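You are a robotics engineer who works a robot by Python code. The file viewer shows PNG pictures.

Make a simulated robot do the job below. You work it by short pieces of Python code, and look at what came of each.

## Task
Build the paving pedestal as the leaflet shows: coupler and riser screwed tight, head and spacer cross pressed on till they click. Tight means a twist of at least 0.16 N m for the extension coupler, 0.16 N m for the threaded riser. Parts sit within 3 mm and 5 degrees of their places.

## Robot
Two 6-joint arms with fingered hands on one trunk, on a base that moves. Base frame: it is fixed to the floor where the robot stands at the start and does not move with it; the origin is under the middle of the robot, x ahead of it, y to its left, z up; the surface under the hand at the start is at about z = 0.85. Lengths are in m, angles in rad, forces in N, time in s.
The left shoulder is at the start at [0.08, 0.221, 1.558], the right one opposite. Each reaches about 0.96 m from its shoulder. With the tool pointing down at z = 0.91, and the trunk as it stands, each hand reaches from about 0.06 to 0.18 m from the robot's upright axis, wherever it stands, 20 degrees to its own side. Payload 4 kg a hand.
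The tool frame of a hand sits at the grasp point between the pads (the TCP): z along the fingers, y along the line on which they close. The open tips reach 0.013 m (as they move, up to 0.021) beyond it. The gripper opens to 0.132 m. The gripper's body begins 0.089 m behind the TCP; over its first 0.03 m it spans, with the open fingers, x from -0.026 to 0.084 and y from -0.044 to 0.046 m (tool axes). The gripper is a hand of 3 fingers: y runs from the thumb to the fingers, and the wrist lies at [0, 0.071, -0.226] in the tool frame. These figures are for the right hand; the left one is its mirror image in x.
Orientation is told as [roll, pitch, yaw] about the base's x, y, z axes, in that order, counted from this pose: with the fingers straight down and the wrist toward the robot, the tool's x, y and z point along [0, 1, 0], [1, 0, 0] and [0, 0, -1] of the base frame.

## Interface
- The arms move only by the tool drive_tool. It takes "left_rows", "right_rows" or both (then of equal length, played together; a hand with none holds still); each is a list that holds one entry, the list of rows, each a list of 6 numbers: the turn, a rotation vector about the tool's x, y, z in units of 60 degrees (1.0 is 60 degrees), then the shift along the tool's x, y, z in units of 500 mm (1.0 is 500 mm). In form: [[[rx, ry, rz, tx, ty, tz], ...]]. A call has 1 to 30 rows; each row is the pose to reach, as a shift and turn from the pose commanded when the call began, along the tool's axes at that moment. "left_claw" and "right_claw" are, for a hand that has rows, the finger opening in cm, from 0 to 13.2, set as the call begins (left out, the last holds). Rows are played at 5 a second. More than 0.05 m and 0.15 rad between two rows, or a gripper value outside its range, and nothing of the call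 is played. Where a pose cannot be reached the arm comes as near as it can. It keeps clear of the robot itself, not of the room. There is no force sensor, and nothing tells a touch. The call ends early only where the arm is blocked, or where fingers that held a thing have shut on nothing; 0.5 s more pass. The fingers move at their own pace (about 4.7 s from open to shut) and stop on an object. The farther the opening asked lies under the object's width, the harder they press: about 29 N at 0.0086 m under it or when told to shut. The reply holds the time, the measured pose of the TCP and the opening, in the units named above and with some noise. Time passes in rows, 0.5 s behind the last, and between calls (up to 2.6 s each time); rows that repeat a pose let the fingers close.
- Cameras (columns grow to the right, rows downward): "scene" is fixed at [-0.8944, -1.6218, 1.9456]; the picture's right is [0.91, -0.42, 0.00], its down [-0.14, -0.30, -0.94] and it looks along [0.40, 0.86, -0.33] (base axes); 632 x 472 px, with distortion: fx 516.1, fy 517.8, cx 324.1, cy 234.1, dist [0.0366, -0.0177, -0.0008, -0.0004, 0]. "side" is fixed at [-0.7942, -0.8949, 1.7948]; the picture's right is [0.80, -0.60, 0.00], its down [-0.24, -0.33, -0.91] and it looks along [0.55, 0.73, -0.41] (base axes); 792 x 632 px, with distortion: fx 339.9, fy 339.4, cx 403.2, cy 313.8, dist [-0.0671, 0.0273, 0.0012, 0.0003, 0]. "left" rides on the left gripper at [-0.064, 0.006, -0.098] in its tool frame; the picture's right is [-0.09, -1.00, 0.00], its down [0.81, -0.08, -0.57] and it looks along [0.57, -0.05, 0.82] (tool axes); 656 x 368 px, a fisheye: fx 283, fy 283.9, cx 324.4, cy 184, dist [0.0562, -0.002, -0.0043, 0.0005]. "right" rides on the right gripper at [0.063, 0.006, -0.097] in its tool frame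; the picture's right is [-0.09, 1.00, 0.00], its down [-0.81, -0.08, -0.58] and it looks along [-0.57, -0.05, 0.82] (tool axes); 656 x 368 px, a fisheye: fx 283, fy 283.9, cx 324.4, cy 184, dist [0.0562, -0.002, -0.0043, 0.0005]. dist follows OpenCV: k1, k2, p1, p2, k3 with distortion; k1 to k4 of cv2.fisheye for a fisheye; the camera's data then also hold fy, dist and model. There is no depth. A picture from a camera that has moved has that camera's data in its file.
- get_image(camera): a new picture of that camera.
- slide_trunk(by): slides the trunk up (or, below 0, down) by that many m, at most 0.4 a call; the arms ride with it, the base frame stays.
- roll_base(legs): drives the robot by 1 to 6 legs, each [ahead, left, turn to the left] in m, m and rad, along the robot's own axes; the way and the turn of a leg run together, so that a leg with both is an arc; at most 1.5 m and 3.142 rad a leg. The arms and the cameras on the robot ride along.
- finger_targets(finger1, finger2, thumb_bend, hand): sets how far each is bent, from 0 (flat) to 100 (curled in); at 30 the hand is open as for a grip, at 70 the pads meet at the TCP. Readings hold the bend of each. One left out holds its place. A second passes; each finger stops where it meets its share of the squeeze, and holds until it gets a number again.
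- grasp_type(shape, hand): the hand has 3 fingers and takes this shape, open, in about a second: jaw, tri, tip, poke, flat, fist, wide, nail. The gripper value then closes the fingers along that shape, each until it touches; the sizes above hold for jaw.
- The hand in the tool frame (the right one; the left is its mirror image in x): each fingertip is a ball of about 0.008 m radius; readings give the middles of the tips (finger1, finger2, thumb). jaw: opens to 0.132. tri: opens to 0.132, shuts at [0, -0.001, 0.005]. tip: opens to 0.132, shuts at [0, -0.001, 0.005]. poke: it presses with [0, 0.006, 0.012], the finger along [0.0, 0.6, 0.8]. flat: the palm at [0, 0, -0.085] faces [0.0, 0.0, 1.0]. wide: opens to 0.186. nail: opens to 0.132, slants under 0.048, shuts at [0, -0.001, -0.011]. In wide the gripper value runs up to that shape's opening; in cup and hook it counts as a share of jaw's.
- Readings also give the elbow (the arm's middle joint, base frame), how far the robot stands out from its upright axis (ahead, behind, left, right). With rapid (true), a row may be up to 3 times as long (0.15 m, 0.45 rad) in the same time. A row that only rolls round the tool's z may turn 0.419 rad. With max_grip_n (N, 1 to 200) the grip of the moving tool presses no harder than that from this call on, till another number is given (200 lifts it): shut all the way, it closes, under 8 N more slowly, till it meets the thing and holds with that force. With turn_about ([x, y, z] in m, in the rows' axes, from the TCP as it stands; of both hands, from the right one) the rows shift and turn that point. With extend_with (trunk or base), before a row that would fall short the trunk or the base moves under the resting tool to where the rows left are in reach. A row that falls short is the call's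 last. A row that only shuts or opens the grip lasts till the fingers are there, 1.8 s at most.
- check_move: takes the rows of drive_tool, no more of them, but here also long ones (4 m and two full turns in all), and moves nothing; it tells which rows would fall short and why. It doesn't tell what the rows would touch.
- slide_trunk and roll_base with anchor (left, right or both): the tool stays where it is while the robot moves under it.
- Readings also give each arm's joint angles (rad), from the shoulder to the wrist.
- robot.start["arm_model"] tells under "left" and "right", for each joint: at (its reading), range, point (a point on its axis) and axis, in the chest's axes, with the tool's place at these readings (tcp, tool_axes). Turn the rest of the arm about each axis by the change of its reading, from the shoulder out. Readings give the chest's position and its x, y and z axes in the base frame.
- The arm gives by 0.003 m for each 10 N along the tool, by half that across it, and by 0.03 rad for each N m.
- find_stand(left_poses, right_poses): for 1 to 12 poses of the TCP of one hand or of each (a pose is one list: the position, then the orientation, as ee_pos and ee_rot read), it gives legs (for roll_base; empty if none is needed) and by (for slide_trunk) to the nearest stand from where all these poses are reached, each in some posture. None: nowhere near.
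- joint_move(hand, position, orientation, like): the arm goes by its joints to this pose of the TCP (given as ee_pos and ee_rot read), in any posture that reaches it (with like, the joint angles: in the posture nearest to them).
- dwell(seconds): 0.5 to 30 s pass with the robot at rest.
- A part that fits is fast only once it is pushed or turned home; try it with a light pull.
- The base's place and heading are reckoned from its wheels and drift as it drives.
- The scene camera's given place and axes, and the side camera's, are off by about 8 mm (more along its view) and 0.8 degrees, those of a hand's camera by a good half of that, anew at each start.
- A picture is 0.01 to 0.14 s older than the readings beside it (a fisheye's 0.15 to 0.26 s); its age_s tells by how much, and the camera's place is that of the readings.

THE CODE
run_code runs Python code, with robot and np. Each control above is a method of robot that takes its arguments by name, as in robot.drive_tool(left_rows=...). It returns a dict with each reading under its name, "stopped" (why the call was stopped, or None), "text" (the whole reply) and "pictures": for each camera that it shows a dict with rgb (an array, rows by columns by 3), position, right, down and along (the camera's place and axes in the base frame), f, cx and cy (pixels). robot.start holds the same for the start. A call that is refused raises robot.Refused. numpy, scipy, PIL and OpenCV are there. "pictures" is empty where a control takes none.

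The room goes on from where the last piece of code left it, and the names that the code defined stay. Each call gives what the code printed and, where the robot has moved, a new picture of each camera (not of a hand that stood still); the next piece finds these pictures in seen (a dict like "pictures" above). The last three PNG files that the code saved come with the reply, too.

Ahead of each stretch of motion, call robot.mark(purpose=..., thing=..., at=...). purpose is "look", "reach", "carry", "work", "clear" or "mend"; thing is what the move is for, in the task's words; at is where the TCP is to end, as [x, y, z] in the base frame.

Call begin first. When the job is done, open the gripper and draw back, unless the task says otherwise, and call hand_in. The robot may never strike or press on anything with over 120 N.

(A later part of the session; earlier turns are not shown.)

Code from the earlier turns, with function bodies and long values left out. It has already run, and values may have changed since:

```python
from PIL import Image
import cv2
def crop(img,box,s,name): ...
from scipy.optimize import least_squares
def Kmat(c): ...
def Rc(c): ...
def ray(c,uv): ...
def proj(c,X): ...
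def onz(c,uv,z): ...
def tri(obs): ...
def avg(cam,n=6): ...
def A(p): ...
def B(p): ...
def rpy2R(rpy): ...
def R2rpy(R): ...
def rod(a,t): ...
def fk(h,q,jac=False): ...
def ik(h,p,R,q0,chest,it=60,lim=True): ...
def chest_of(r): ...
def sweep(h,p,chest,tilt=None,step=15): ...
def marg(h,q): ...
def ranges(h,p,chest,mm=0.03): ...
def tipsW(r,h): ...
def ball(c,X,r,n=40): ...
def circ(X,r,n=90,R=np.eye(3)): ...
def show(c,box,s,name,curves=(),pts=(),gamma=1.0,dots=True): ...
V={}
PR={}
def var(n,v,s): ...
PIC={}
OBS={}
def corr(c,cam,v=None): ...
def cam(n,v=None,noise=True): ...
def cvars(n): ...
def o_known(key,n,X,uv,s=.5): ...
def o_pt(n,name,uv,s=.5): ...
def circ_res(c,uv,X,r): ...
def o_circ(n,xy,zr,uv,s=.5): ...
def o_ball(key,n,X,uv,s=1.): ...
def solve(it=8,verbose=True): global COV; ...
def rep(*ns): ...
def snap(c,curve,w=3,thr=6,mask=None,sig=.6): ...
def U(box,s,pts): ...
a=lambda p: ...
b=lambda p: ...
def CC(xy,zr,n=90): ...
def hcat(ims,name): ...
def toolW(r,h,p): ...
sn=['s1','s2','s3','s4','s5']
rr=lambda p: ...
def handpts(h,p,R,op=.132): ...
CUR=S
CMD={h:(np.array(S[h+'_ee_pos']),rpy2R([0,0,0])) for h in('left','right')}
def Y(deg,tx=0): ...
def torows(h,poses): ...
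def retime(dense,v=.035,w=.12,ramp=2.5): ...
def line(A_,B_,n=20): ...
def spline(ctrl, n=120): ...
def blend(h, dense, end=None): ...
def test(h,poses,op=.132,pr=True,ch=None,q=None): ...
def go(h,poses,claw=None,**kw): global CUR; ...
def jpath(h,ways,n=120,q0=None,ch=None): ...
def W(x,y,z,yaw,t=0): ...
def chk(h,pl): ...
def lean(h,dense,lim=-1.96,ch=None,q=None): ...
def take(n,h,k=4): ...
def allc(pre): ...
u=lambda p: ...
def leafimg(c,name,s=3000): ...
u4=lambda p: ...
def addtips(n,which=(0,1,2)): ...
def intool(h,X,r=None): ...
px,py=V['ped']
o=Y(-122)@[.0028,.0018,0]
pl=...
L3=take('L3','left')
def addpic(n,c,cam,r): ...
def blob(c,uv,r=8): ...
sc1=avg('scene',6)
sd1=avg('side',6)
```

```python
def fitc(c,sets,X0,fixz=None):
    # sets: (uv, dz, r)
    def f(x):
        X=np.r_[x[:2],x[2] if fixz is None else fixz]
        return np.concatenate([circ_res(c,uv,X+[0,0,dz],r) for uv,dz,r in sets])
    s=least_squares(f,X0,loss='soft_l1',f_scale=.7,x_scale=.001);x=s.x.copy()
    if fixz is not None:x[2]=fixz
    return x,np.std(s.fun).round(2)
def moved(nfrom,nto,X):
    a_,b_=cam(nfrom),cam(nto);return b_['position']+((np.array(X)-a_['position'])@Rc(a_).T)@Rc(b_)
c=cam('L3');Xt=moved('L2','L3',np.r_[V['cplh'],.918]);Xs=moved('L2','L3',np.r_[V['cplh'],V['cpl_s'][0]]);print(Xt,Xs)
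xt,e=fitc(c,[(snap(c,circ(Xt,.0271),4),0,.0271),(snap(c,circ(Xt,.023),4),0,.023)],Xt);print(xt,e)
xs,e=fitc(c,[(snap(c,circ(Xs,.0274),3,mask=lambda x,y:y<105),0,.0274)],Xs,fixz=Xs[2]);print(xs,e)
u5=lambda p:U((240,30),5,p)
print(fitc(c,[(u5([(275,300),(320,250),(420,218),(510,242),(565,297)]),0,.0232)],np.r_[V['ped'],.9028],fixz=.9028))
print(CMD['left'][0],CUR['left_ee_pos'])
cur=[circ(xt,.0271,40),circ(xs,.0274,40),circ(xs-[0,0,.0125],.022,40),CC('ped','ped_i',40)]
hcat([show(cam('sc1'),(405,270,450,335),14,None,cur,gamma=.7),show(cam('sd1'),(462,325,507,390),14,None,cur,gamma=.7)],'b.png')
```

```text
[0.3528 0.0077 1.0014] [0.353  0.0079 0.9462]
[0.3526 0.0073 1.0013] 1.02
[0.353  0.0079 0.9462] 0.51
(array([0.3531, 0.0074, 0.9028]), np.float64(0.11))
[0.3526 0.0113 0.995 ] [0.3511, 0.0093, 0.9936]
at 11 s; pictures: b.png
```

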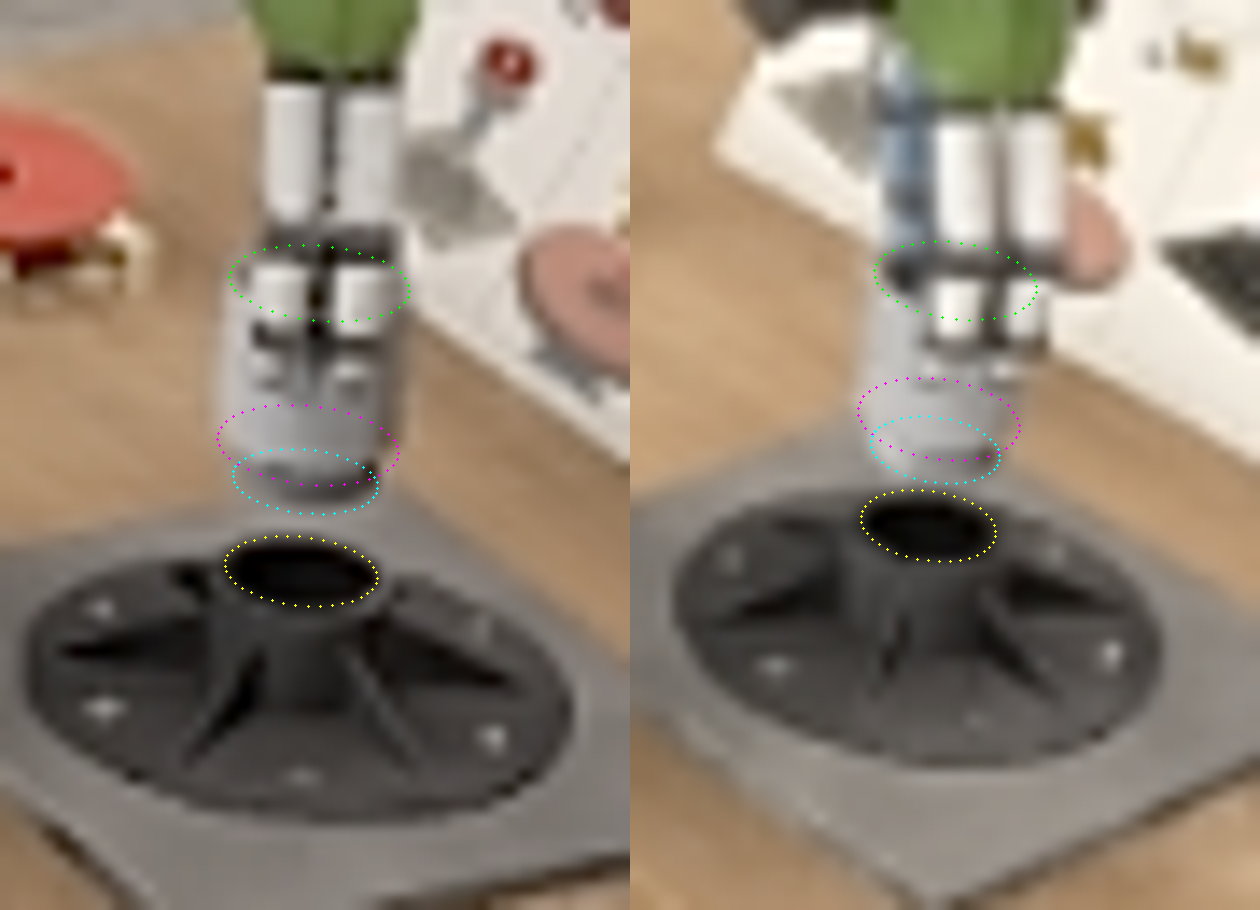

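```python
oc=np.array([.003,.002,0])   # coupler axis in the tool
axc=CMD['left'][0]+CMD['left'][1]@oc+[.0005,-.0002,0]
def AX(ax,z,yaw,o): R=Y(yaw);return (np.r_[ax[:2],z]-R@o,R)
pl=retime(line(CMD['left'],AX(axc,.969,-114,oc)),.012)[:]+retime(line(AX(axc,.969,-114,oc),AX(axc,.955,-114,oc)),.005,ramp=1)
test('left',pl[-1:])
go('left',pl)
def ped_obs(n,w=3):
    c=cam(n)
    for k in range(6):
        uv=proj(c,V['s%d'%k]);x,y=np.round(uv[0]).astype(int)
        if 12<x<640 and 12<y<355:
            b_=blob(c,uv,11);x,y=np.round(b_[0]).astype(int);g=c['rgb'].mean(2)
            ring=[g[int(round(y+10*np.sin(t))),int(round(x+10*np.cos(t)))] for t in np.linspace(0,6.28,16)]
            if g[y,x]>max(ring)+50:o_pt(n,'s%d'%k,blob(c,b_,10),.3);print('screw',k,end=' ')
L4=take('L4','left');ped_obs('L4');solve(4,False);rep('pn_L4')
def heldc(n,nfrom,Xt,Xs):
    c=cam(n);Xt=moved(nfrom,n,Xt);Xs=moved(nfrom,n,Xs);x=Xt
    for w in(6,3):x,e=fitc(c,[(snap(c,circ(x,.0271),w),0,.0271),(snap(c,circ(x,.023),w),0,.023)],x)
    print('top rigid',Xt,'seen',x,e);return x
x4=heldc('L4','L3',xt,xs)
show(cam('L4'),(130,0,530,260),3.5,'a.png',allc(['ped'])+[circ(x4,.0271)],gamma=.6);
def fixed(cur=(),box1=(405,270,450,335),box2=(462,325,507,390),s=14,name='b.png',gamma=.7):
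    global scn,sdn
    scn=corr(avg('scene',5),'scene');sdn=corr(avg('side',5),'side')
    hcat([show(scn,box1,s,None,cur,gamma=gamma),show(sdn,box2,s,None,cur,gamma=gamma)],name)
fixed()
```

```text
[0.353 0.011 0.955] [   0.    0. -114.] [-0.85 -0.04  0.    1.72 -0.67 -1.92 -1.3 ] e0.0000 m0.08 leaf0.198 zmin0.942
t 12.7 stopped None pos [0.3508, 0.01, 0.9564] rpy [  -0.2   -0.2 -114.1] err mm [-1.8 -0.8  1.4] mrad [-1.5  4.  -1.3] open 0.0482 [[-0.0123, 0.0314, 0.005], [0.0121, 0.0328, 0.0053], [0.0011, -0.0335, 0.0037]] q [-0.852, -0.045, 0.0, 1.717, -0.667, -1.923, -1.295] chest [0.0047, -0.0004, 1.5615]
screw 0 screw 1 screw 3 pn_L4 [-0.0002 -0.0004 -0.0014  0.0002 -0.0003 -0.0008] +- [0.6 0.6 0.7 2.9 2.9 2.3]
top rigid [0.3536 0.0074 0.9633] seen [0.3538 0.0077 0.9638] 0.89
at 13 s; pictures: scene, left, side, a.png, b.png
```

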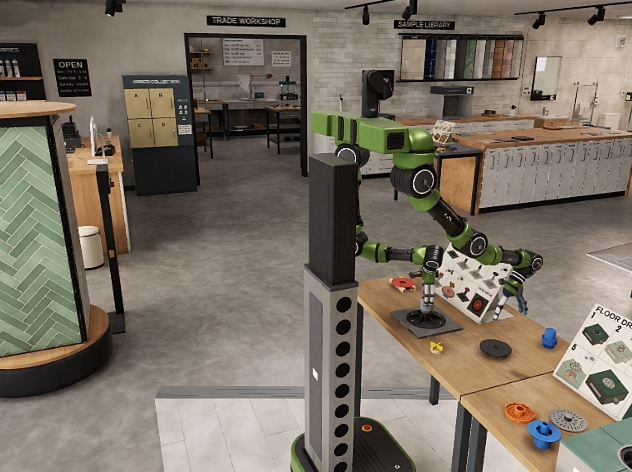

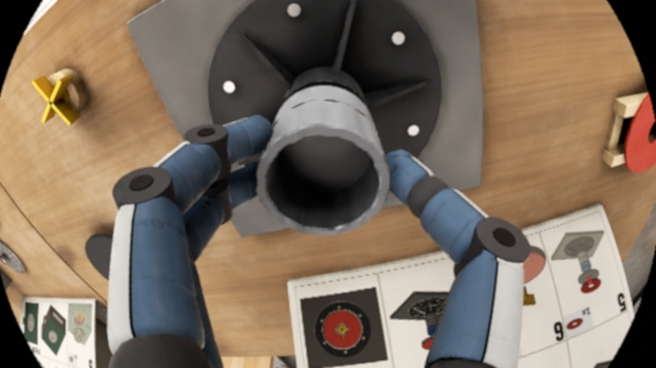

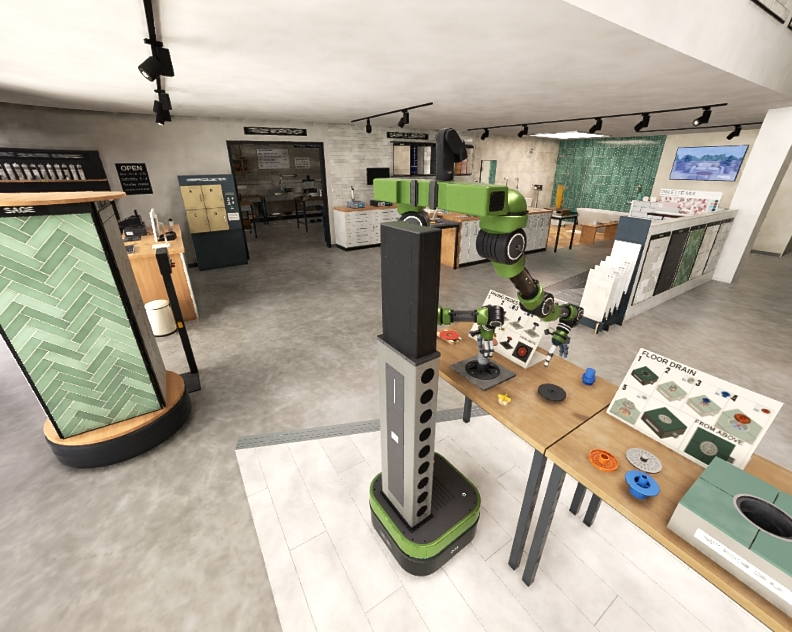

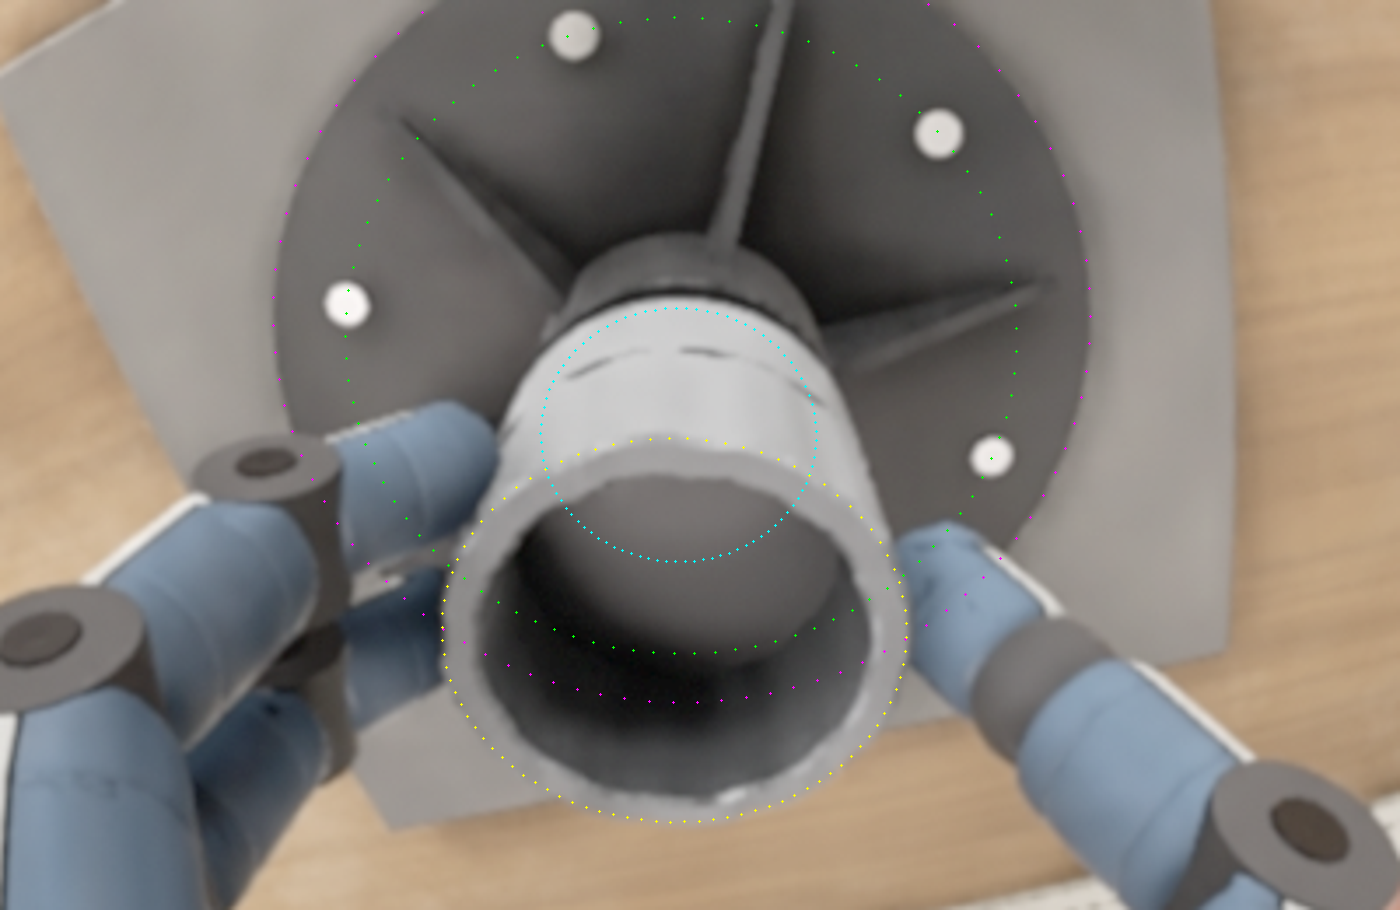

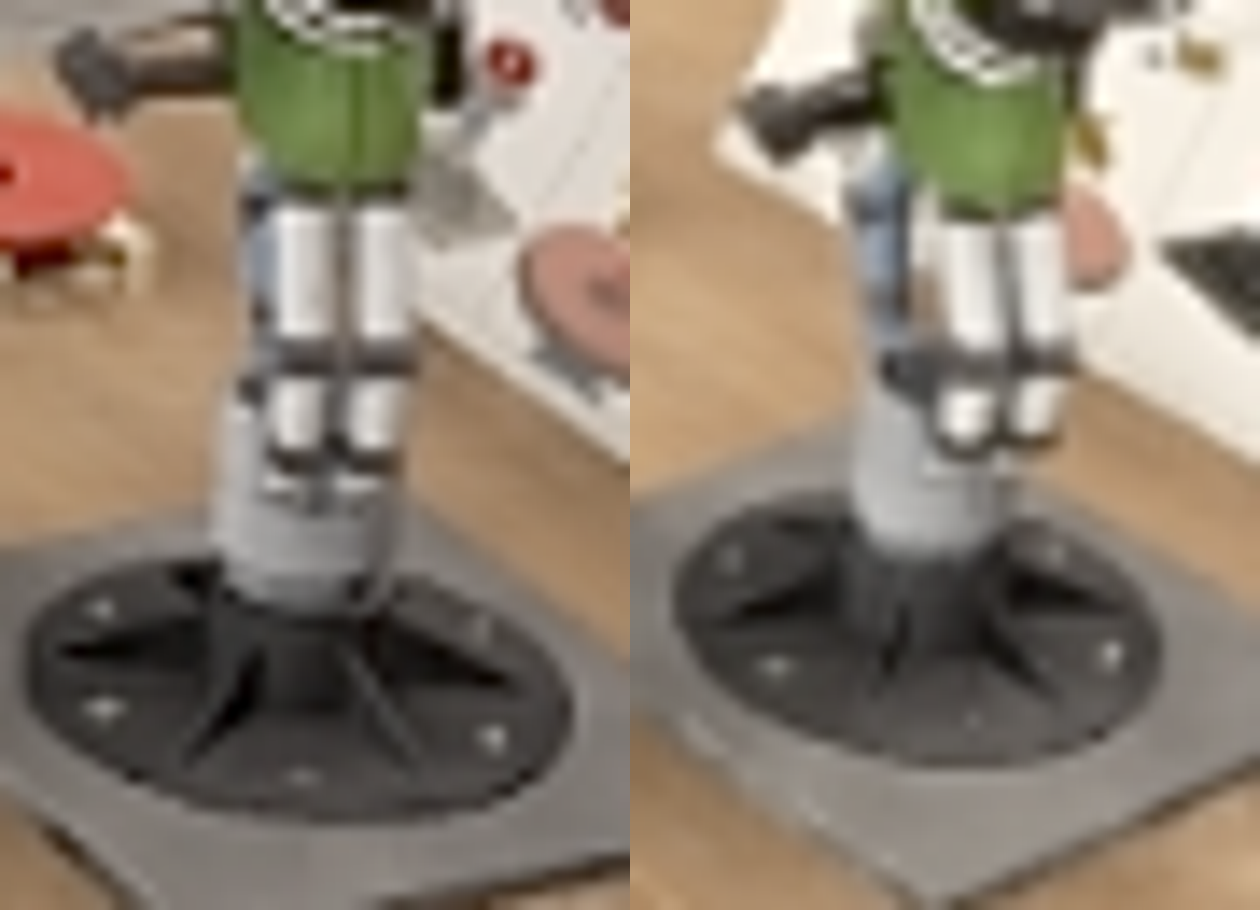

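```python
def arc(ax,z0,z1,y0,y1,o,n=60):return [AX(ax,z0+f*(z1-z0),y0+f*(y1-y0),o) for f in np.linspace(0,1,n)]
pl=retime(arc(axc,.955,.9542,-114,-209,oc),.02,.145,ramp=1.5)
test('left',pl[-2:]);chk('left',pl)
robot.mark(purpose='work',thing='extension coupler',at=list(map(float,pl[-1][0])))
go('left',pl)
L5=take('L5','left');ped_obs('L5');solve(4,False);rep('pn_L5','cam_left','ped')
x5=heldc('L5','L4',x4,x4)
show(cam('L5'),(130,0,530,260),3.5,'a.png',allc(['ped'])+[circ(x5,.0271)],gamma=.6);fixed()
```

```text
[0.358 0.01  0.954] [  0.   0. 156.] [-0.71 -0.28  0.    1.93 -0.22 -0.99 -2.79] e0.0000 m0.21 leaf0.150 zmin0.941
[0.358 0.009 0.954] [  0.   0. 151.] [-0.69 -0.28  0.    1.94 -0.14 -0.97 -2.92] e0.0000 m0.08 leaf0.152 zmin0.941
every row is in reach
left fingertips at the last pose, as now bent (base frame): [[0.334, 0.034, 0.949], [0.321, 0.014, 0.949], [0.385, -0.007, 0.95]]
t 16.0 stopped None pos [0.3561, 0.0092, 0.9553] rpy [  0.1   0.1 151. ] err mm [-1.6 -0.3  1.1] mrad [-2.7 -0.8  0.6] open 0.0483 [[-0.0123, 0.0314, 0.005], [0.0121, 0.0328, 0.0053], [0.0011, -0.0335, 0.0037]] q [-0.695, -0.283, 0.0, 1.934, -0.15, -0.963, -2.909] chest [0.0041, 0.0005, 1.5619]
screw 1 screw 5 pn_L5 [-0.0002 -0.001  -0.0008 -0.0008  0.0001 -0.0008] +- [0.7 0.6 0.8 2.9 2.9 2.5]
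cam_left [-0.0004  0.0018 -0.002   0.0075  0.0062 -0.0023] +- [0.4 0.5 0.6 2.6 2.3 1.9]
ped [0.3539 0.0078] +- [0.6 0.5]
top rigid [0.3534 0.0077 0.963 ] seen [0.3539 0.0078 0.9632] 0.93
at 16 s; pictures: scene, left, side, a.png, b.png
```

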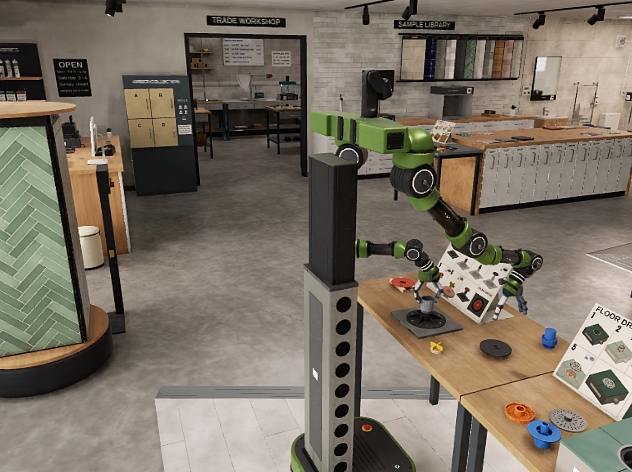

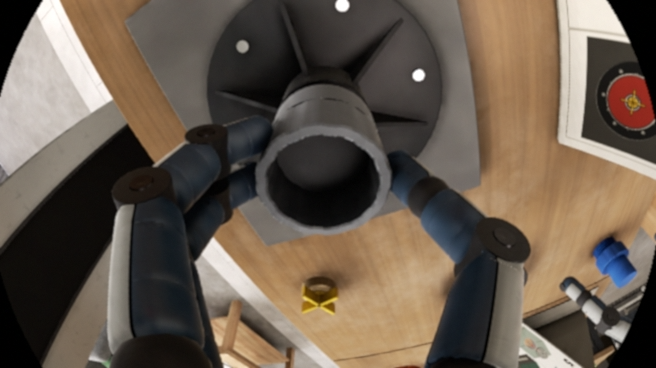

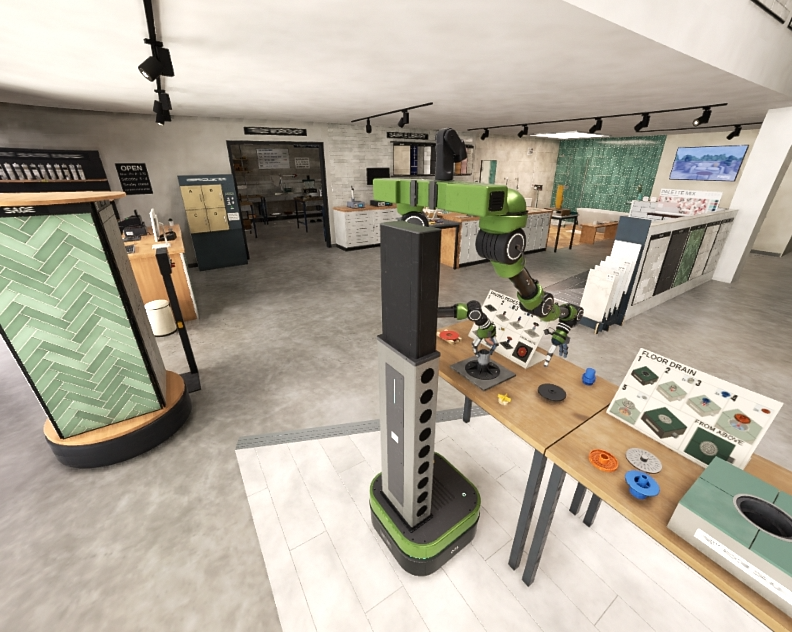

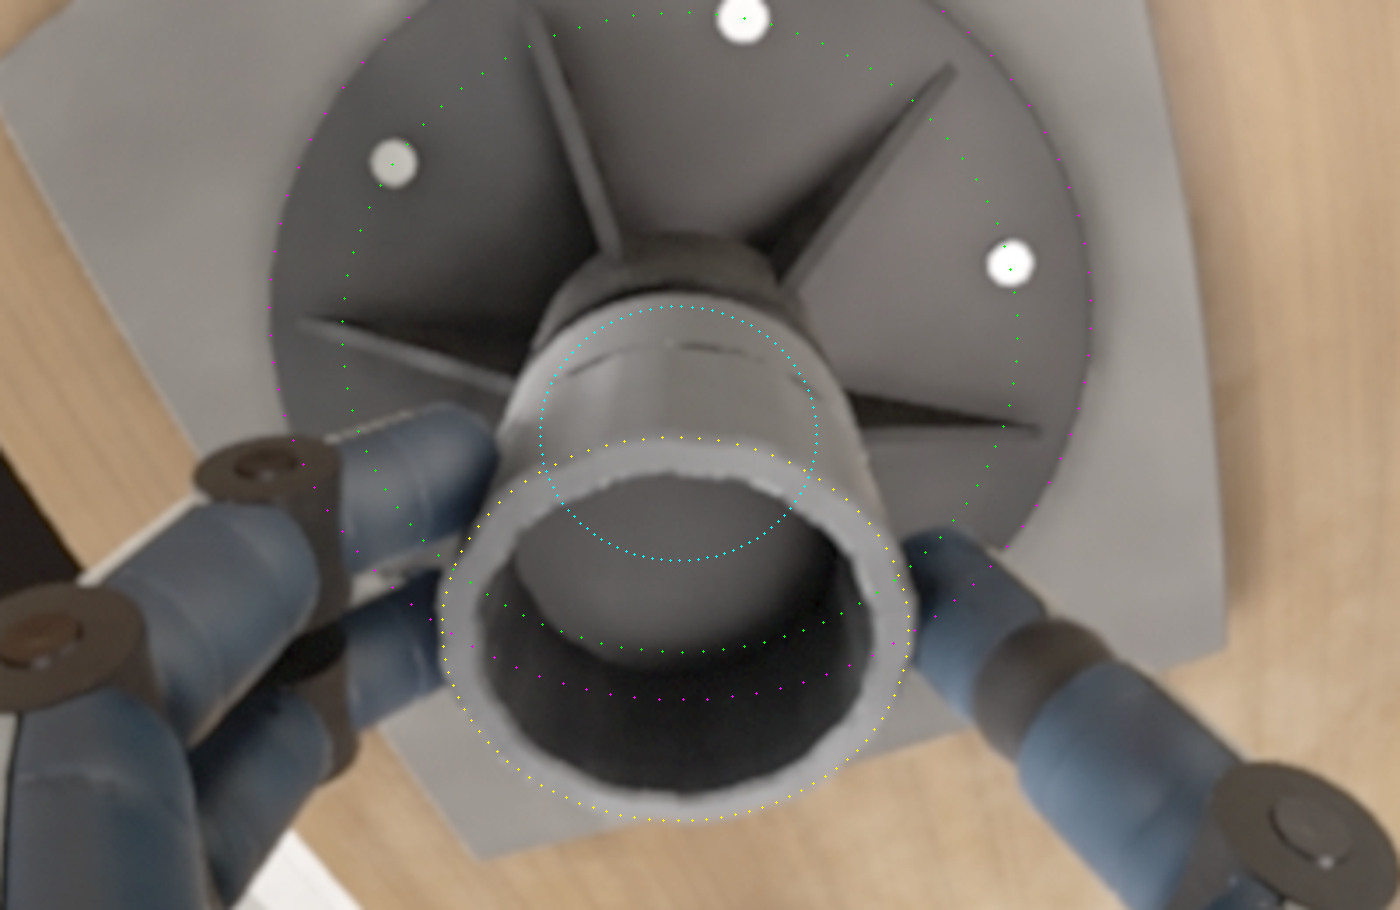

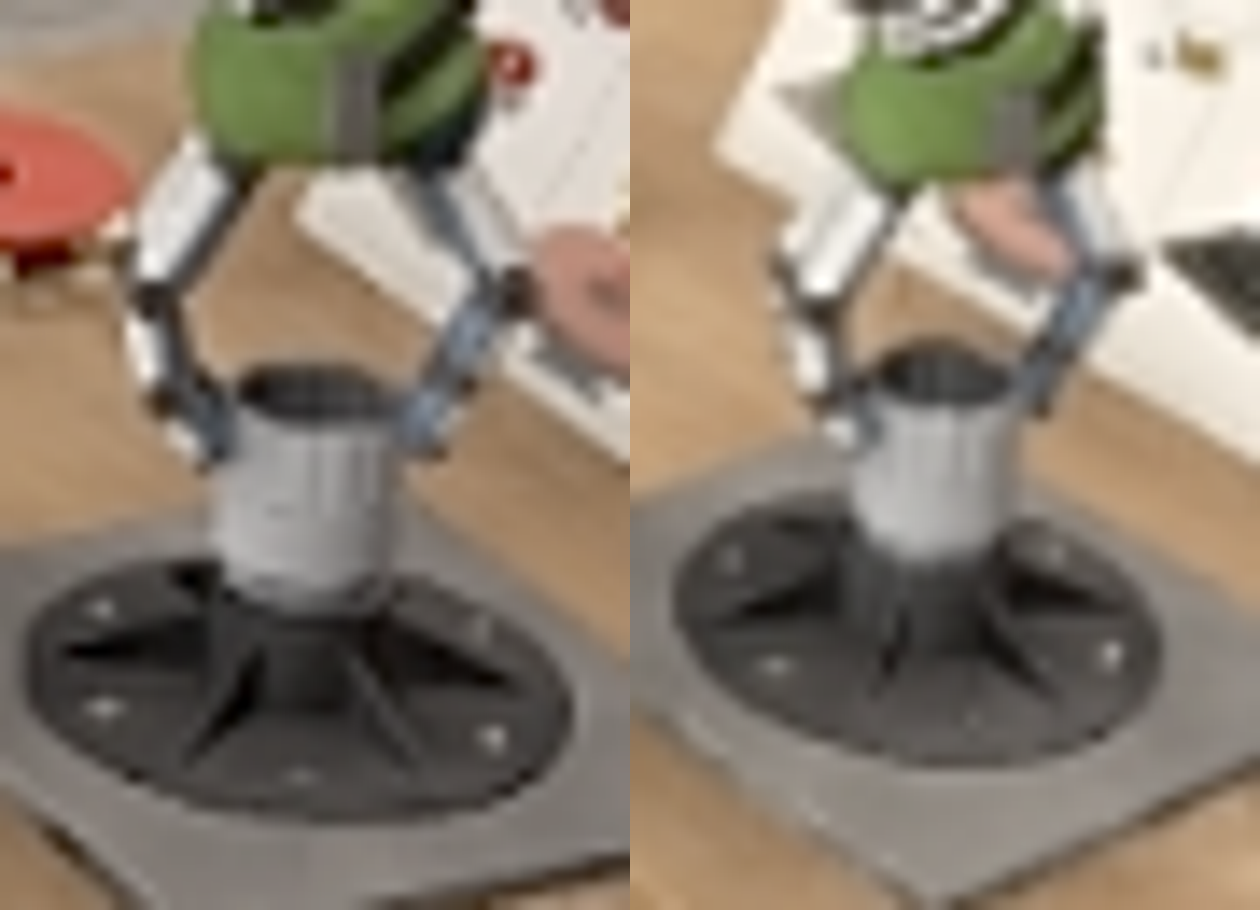

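```python
og=np.array([.0005,.0015,0])
def rolls(ax,z0,z1,y0,y1,o,w=.33):return retime(arc(ax,z0,z1,y0,y1,o),.02,w,ramp=1.6)
def stroke(h,ax,z,dz,y0,y1,o,opn,grip,w=.33,wb=.38):
    yb=YAW[h]
    back=retime(blend(h,arc(ax,z,z,yb,y0,o)),.02,wb,ramp=1.6)
    try: r=go(h,[CMD[h]]+back,claw=opn)
    except robot.Refused as e:
        print('refused',e);return None
    YAW[h]=y0
    if r['stopped']:return r
    r=go(h,[CMD[h]]+rolls(ax,z,z-dz,y0,y1,o,w),claw=0,max_grip_n=grip);YAW[h]=y1
    return r
YAW={'left':-209}
test('left',[AX(axc,.952,y,og) for y in(-180,-150,-120,-110,-108,-106)])
r=stroke('left',axc,.953,.0012,-108,-209,og,6.2,12)
```

```text
[0.356 0.008 0.952] [   0.    0. -180.] [-0.81 -0.23  0.    1.89 -0.52 -1.19 -2.25] e0.0000 m0.67 leaf0.146 zmin0.939
[0.356 0.009 0.952] [   0.    0. -150.] [-0.86 -0.15  0.    1.82 -0.68 -1.53 -1.77] e0.0000 m0.48 leaf0.158 zmin0.939
[0.355 0.009 0.952] [   0.    0. -120.] [-0.85 -0.05  0.    1.72 -0.69 -1.86 -1.38] e0.0000 m0.15 leaf0.187 zmin0.939
[0.355 0.009 0.952] [   0.    0. -110.] [-0.84 -0.03  0.    1.69 -0.66 -1.95 -1.24] e0.0000 m0.05 leaf0.199 zmin0.939
[0.355 0.009 0.952] [   0.    0. -108.] [-0.84 -0.02  0.    1.68 -0.65 -1.97 -1.21] e0.0000 m0.03 leaf0.202 zmin0.939
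[0.354 0.009 0.952] [   0.    0. -106.] [-0.83 -0.01  0.    1.68 -0.64 -1.99 -1.19] e0.0000 m0.02 leaf0.204 zmin0.939
t 18.8 stopped None pos [0.3519, 0.0095, 0.9541] rpy [   0.     0.5 -108.1] err mm [-2.6  0.1  1.1] mrad [ 7.6 -2.5 -1. ] open 0.0619 [[-0.0117, 0.0385, 0.0045], [0.0119, 0.0399, 0.0045], [0.0001, -0.0401, 0.0035]] q [-0.846, -0.023, 0.0, 1.682, -0.654, -1.976, -1.206] chest [0.0039, -0.0019, 1.562]
t 22.0 stopped None pos [0.3558, 0.0079, 0.9504] rpy [ -0.2   0.  151.1] err mm [-0.3  0.4 -1.4] mrad [ 3.5 -1.9  1.6] open 0.0491 [[-0.0114, 0.0309, 0.005], [0.0117, 0.0323, 0.0054], [0.0003, -0.033, 0.0034]] q [-0.707, -0.281, 0.0, 1.923, -0.162, -0.958, -2.896] chest [0.0042, 0.0004, 1.5619]
at 22 s; pictures: scene, left, side
```

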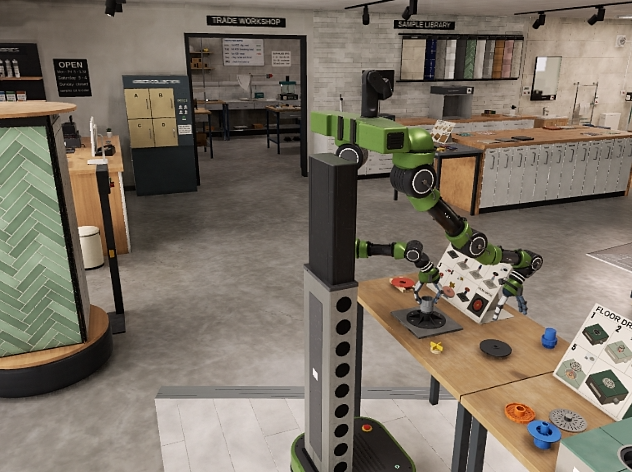

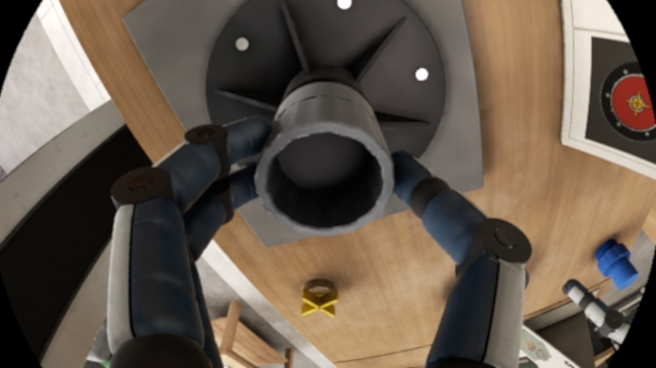

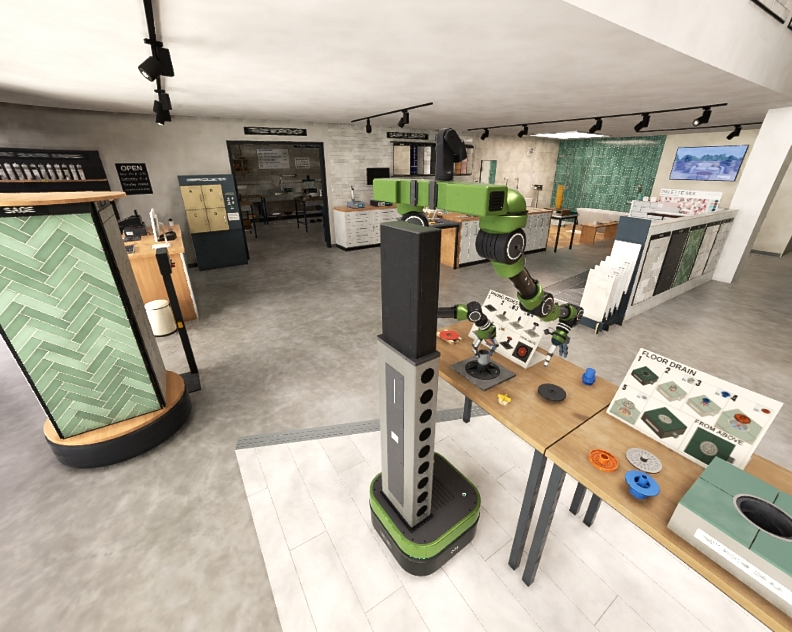

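```python
def local(n):
    # fit only this picture's pose to the base's screws and rim
    c=cam(n);g=c['rgb'].mean(2);ob=[]
    for k in range(6):
        uv=proj(c,V['s%d'%k]);x,y=np.round(uv[0]).astype(int)
        if 12<x<640 and 11<y<355:
            b_=blob(c,uv,11);x,y=np.round(b_[0]).astype(int)
            if y<10:continue
            ring=[g[int(round(y+10*np.sin(t))),int(round(x+10*np.cos(t)))] for t in np.linspace(0,6.28,16)]
            if g[y,x]>max(ring)+40:ob.append((V['s%d'%k],blob(c,b_,10)))
    rim=snap(c,CC('ped','ped_d',150),5,mask=lambda x,y:y<105,thr=4)
    def f(x):
        V['pn_'+n][:]=x;c=cam(n)
        return np.concatenate([((proj(c,X)-uv)/.3).ravel() for X,uv in ob]+([circ_res(c,rim,np.r_[V['ped'],V['ped_d'][0]],V['ped_d'][1])/1.2] if len(rim) else [])+[x/PR['pn_'+n][1]])
    s=least_squares(f,np.zeros(6),loss='soft_l1',x_scale=.001);f(s.x);print('local',len(ob),len(rim),s.x*1000)
    PR['pn_'+n]=(s.x.copy(),PR['pn_'+n][1])
def ctop(n,z):
    c=cam(n);x=np.r_[V['ped'],z]
    for w in(5,3):x,e=fitc(c,[(snap(c,circ(x,.0271),w,thr=3),0,.0271),(snap(c,circ(x,.023),w,thr=3),0,.023)],x)
    print('coupler top',x,e);return x
def unwrap(n,x,r=.0274,hgt=.06,span=75):
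    c=cam(n);d=c['position']-x;a0=np.arctan2(d[1],d[0]);aa,zz=np.meshgrid(a0+np.radians(np.linspace(-span,span,8*span*2)),np.linspace(0.003,-hgt,200))
    m=proj(c,np.c_[x[0]+r*np.cos(aa.ravel()),x[1]+r*np.sin(aa.ravel()),x[2]+zz.ravel()]).reshape(*aa.shape,2).astype(np.float32)
    im=cv2.remap(c['rgb'],m[...,0],m[...,1],cv2.INTER_CUBIC).astype(float);im=np.clip(im*200/np.percentile(im,95),0,255).astype(np.uint8)
    im[:8,::80]=[255,0,0];return im
take('L6','left');local('L6');x6=ctop('L6',.962);local('L5');x5=ctop('L5',.963);local('L4');x4=ctop('L4',.963)
Image.fromarray(np.vstack([unwrap('L4',x4),unwrap('L5',x5),unwrap('L6',x6)])).save('a.png');fixed()
```

```text
local 2 47 [ 0.0908 -1.1004 -1.8962 -0.5402  0.588   3.835 ]
coupler top [0.3536 0.0076 0.9614] 0.91
local 2 47 [-0.4488 -1.128  -1.6601 -0.8094  0.5766 -1.6195]
coupler top [0.3537 0.0077 0.9625] 0.98
local 3 46 [-0.163  -0.1627 -1.3031  0.036  -0.4858 -0.6615]
coupler top [0.354  0.0079 0.9637] 0.88
at 22 s; pictures: a.png, b.png
```

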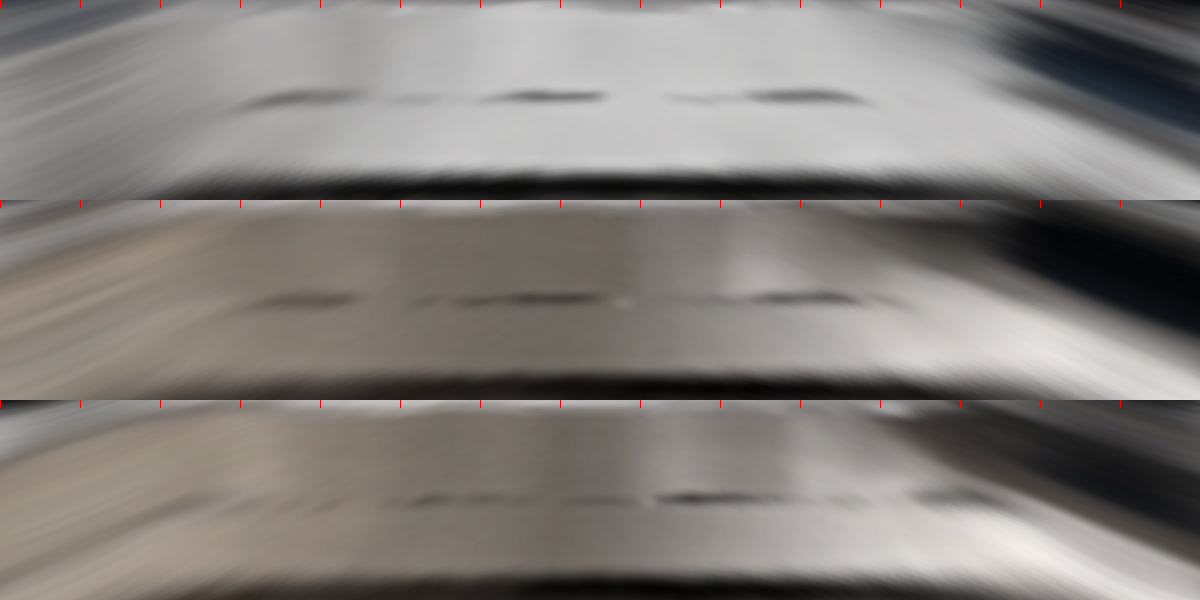

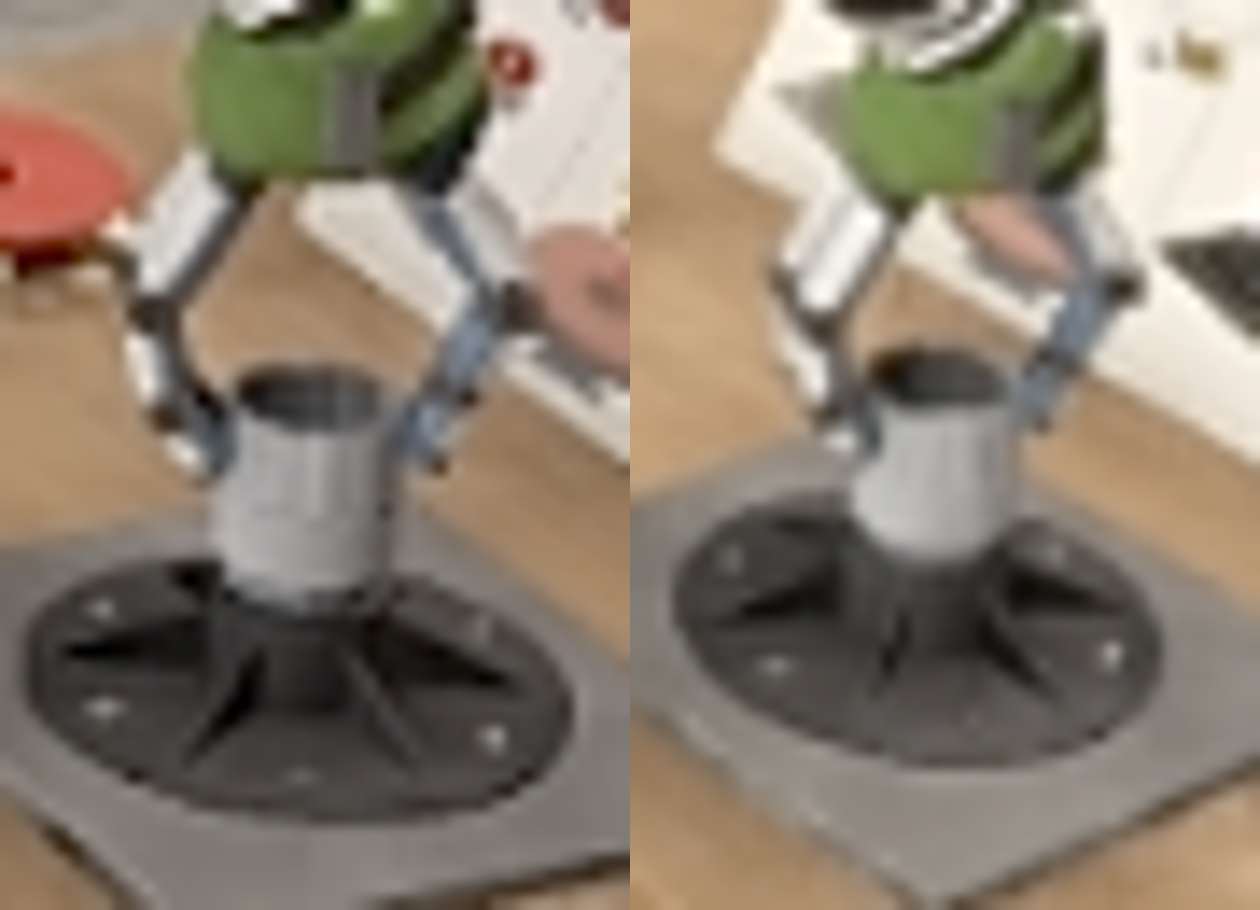

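```python
UW=[unwrap('L5',x5),unwrap('L6',x6)];NP=[7]
def cstroke(z,ztop,y1=-209,w=.3,grip=12):
    r=stroke('left',axc,z,.0012,-108,y1,og,6.2,grip,w=w)
    n='L%d'%NP[0];NP[0]+=1;take(n,'left');local(n);x=ctop(n,ztop);UW.append(unwrap(n,x));Image.fromarray(np.vstack(UW[-4:])).save('a.png');return x
x7=cstroke(.951,.9602);fixed()
```

```text
t 24.8 stopped None pos [0.3523, 0.0073, 0.9519] rpy [  -0.2    0.2 -107.8] err mm [-2.2 -2.1  0.9] mrad [3.8 1.9 3. ] open 0.0615 [[-0.0121, 0.0389, 0.0053], [0.0112, 0.0389, 0.0055], [-0.0002, -0.0396, 0.0031]] q [-0.845, -0.021, 0.0, 1.677, -0.649, -1.97, -1.201] chest [0.0044, -0.0006, 1.5625]
t 27.8 stopped None pos [0.3556, 0.0078, 0.9493] rpy [ -0.2   0.2 151. ] err mm [-0.5  0.3 -0.5] mrad [ 1.2 -4.1 -0.4] open 0.049 [[-0.0119, 0.0312, 0.0044], [0.012, 0.0327, 0.0049], [0.0003, -0.0337, 0.0039]] q [-0.705, -0.281, 0.0, 1.916, -0.162, -0.948, -2.899] chest [0.0041, 0.0013, 1.5614]
local 2 45 [-0.5614  0.3285 -2.1907  0.1383  1.2374 10.3632]
coupler top [0.3535 0.0077 0.9602] 0.88
at 28 s; pictures: scene, side, a.png, b.png
```

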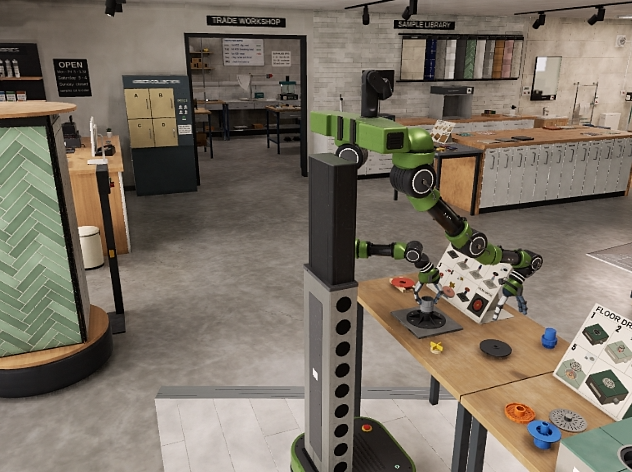

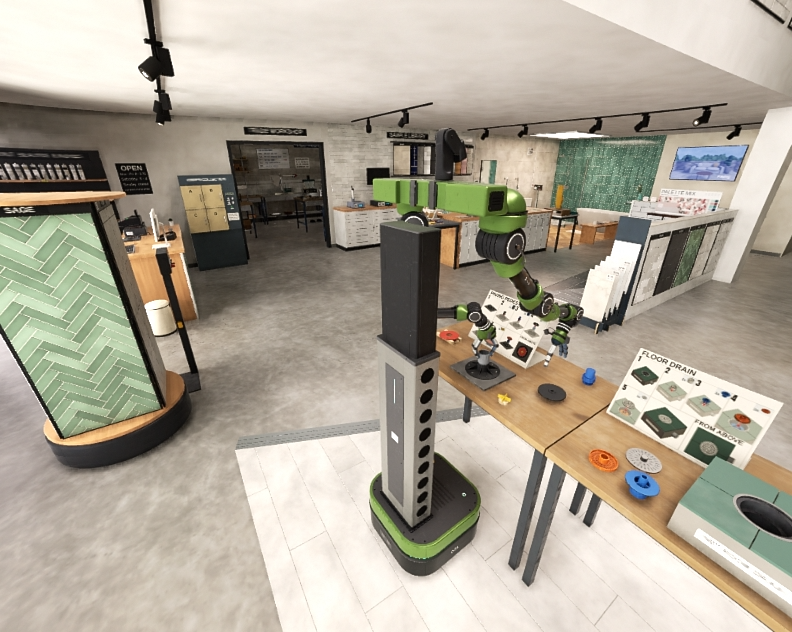

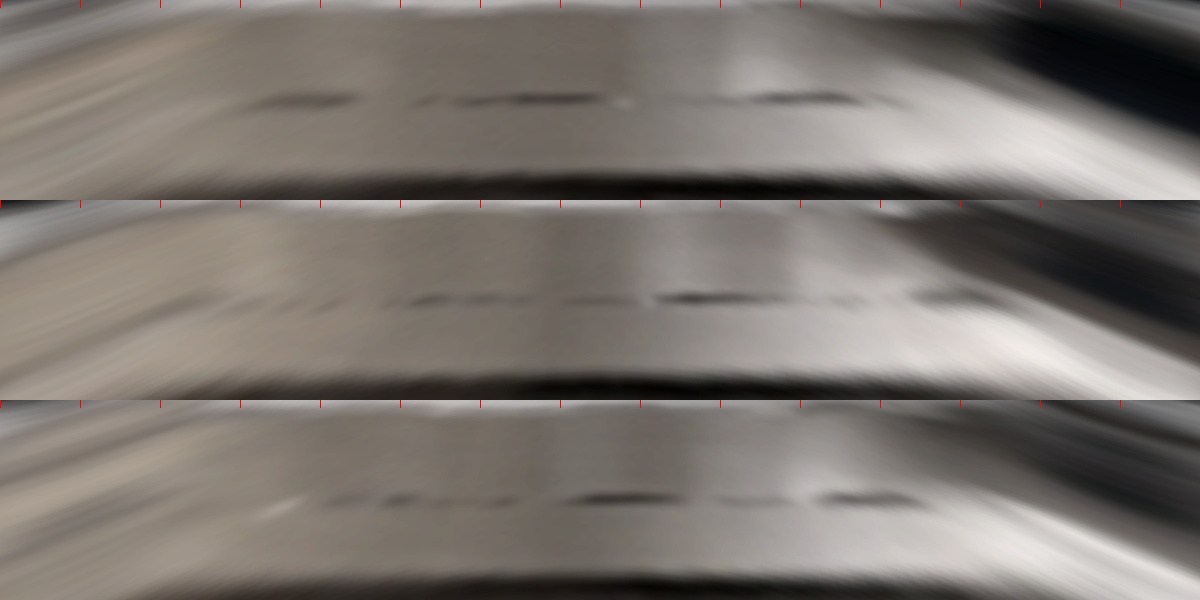

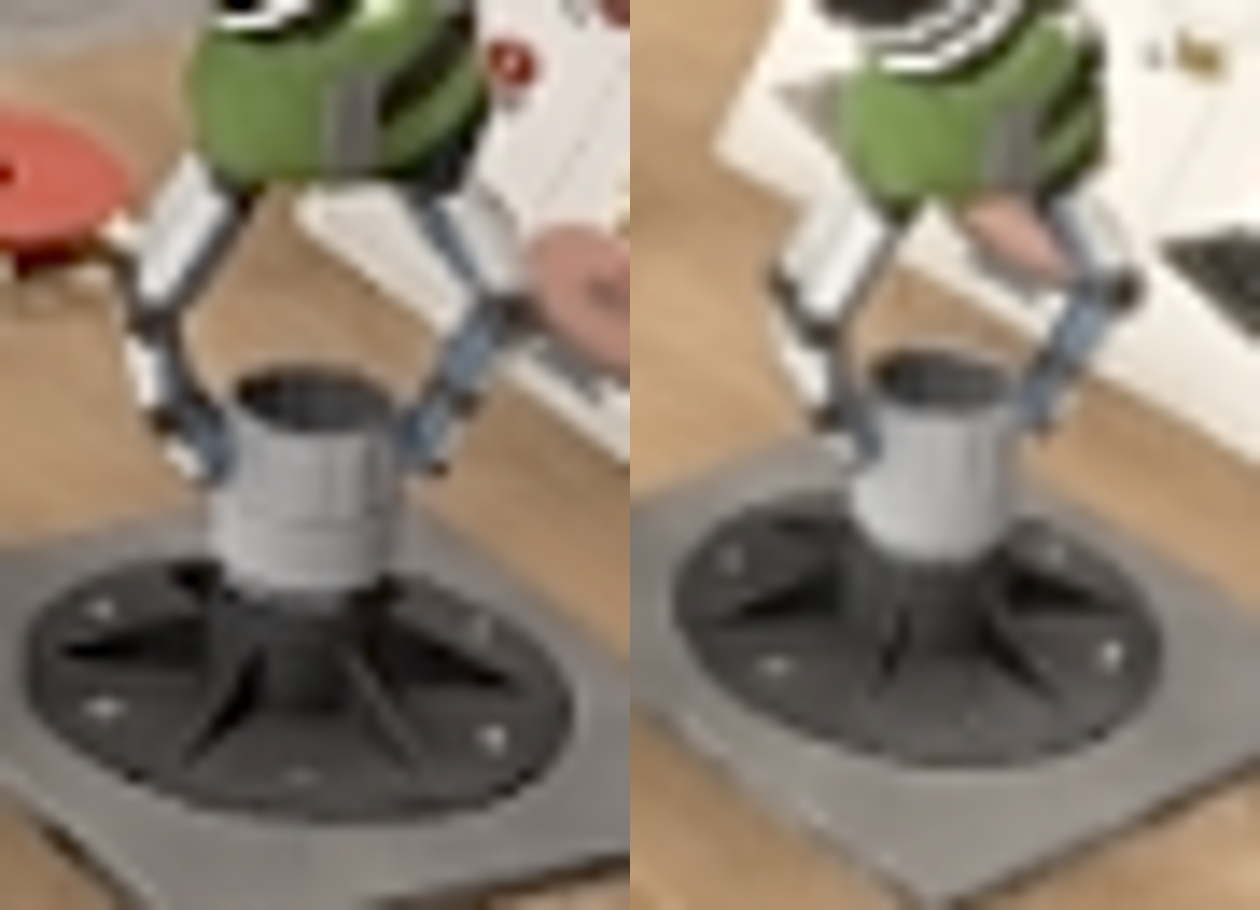

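```python
x8=cstroke(.950,.959,w=.26);fixed();print(PIC['L7']['c']['age_s'],PIC['L8']['c']['age_s'])
show(cam('L8'),(130,0,530,260),3.5,'c.png',gamma=.6);
```

```text
t 30.6 stopped None pos [0.3528, 0.0084, 0.9503] rpy [   0.     0.1 -107.9] err mm [-1.7 -1.   0.3] mrad [ 1.9 -0.6  2. ] open 0.0618 [[-0.0119, 0.039, 0.0048], [0.0111, 0.0392, 0.0051], [0.0004, -0.0403, 0.0031]] q [-0.846, -0.023, 0.0, 1.676, -0.648, -1.965, -1.199] chest [0.0044, -0.002, 1.5626]
t 33.9 stopped None pos [0.3555, 0.0075, 0.9475] rpy [ -0.4  -0.1 150.8] err mm [-0.6 -0.  -1.3] mrad [ 7.1 -1.7 -3.5] open 0.0489 [[-0.0112, 0.0316, 0.0051], [0.0118, 0.0315, 0.0054], [0.0001, -0.0331, 0.0032]] q [-0.709, -0.281, 0.0, 1.913, -0.168, -0.951, -2.897] chest [0.0029, 0.0006, 1.5618]
local 2 45 [-0.8131 -0.3298 -1.6985 -0.4133  1.239   8.4711]
coupler top [0.3534 0.0075 0.9593] 0.91
0.229 0.223
at 34 s; pictures: scene, side, a.png, b.png, c.png
```

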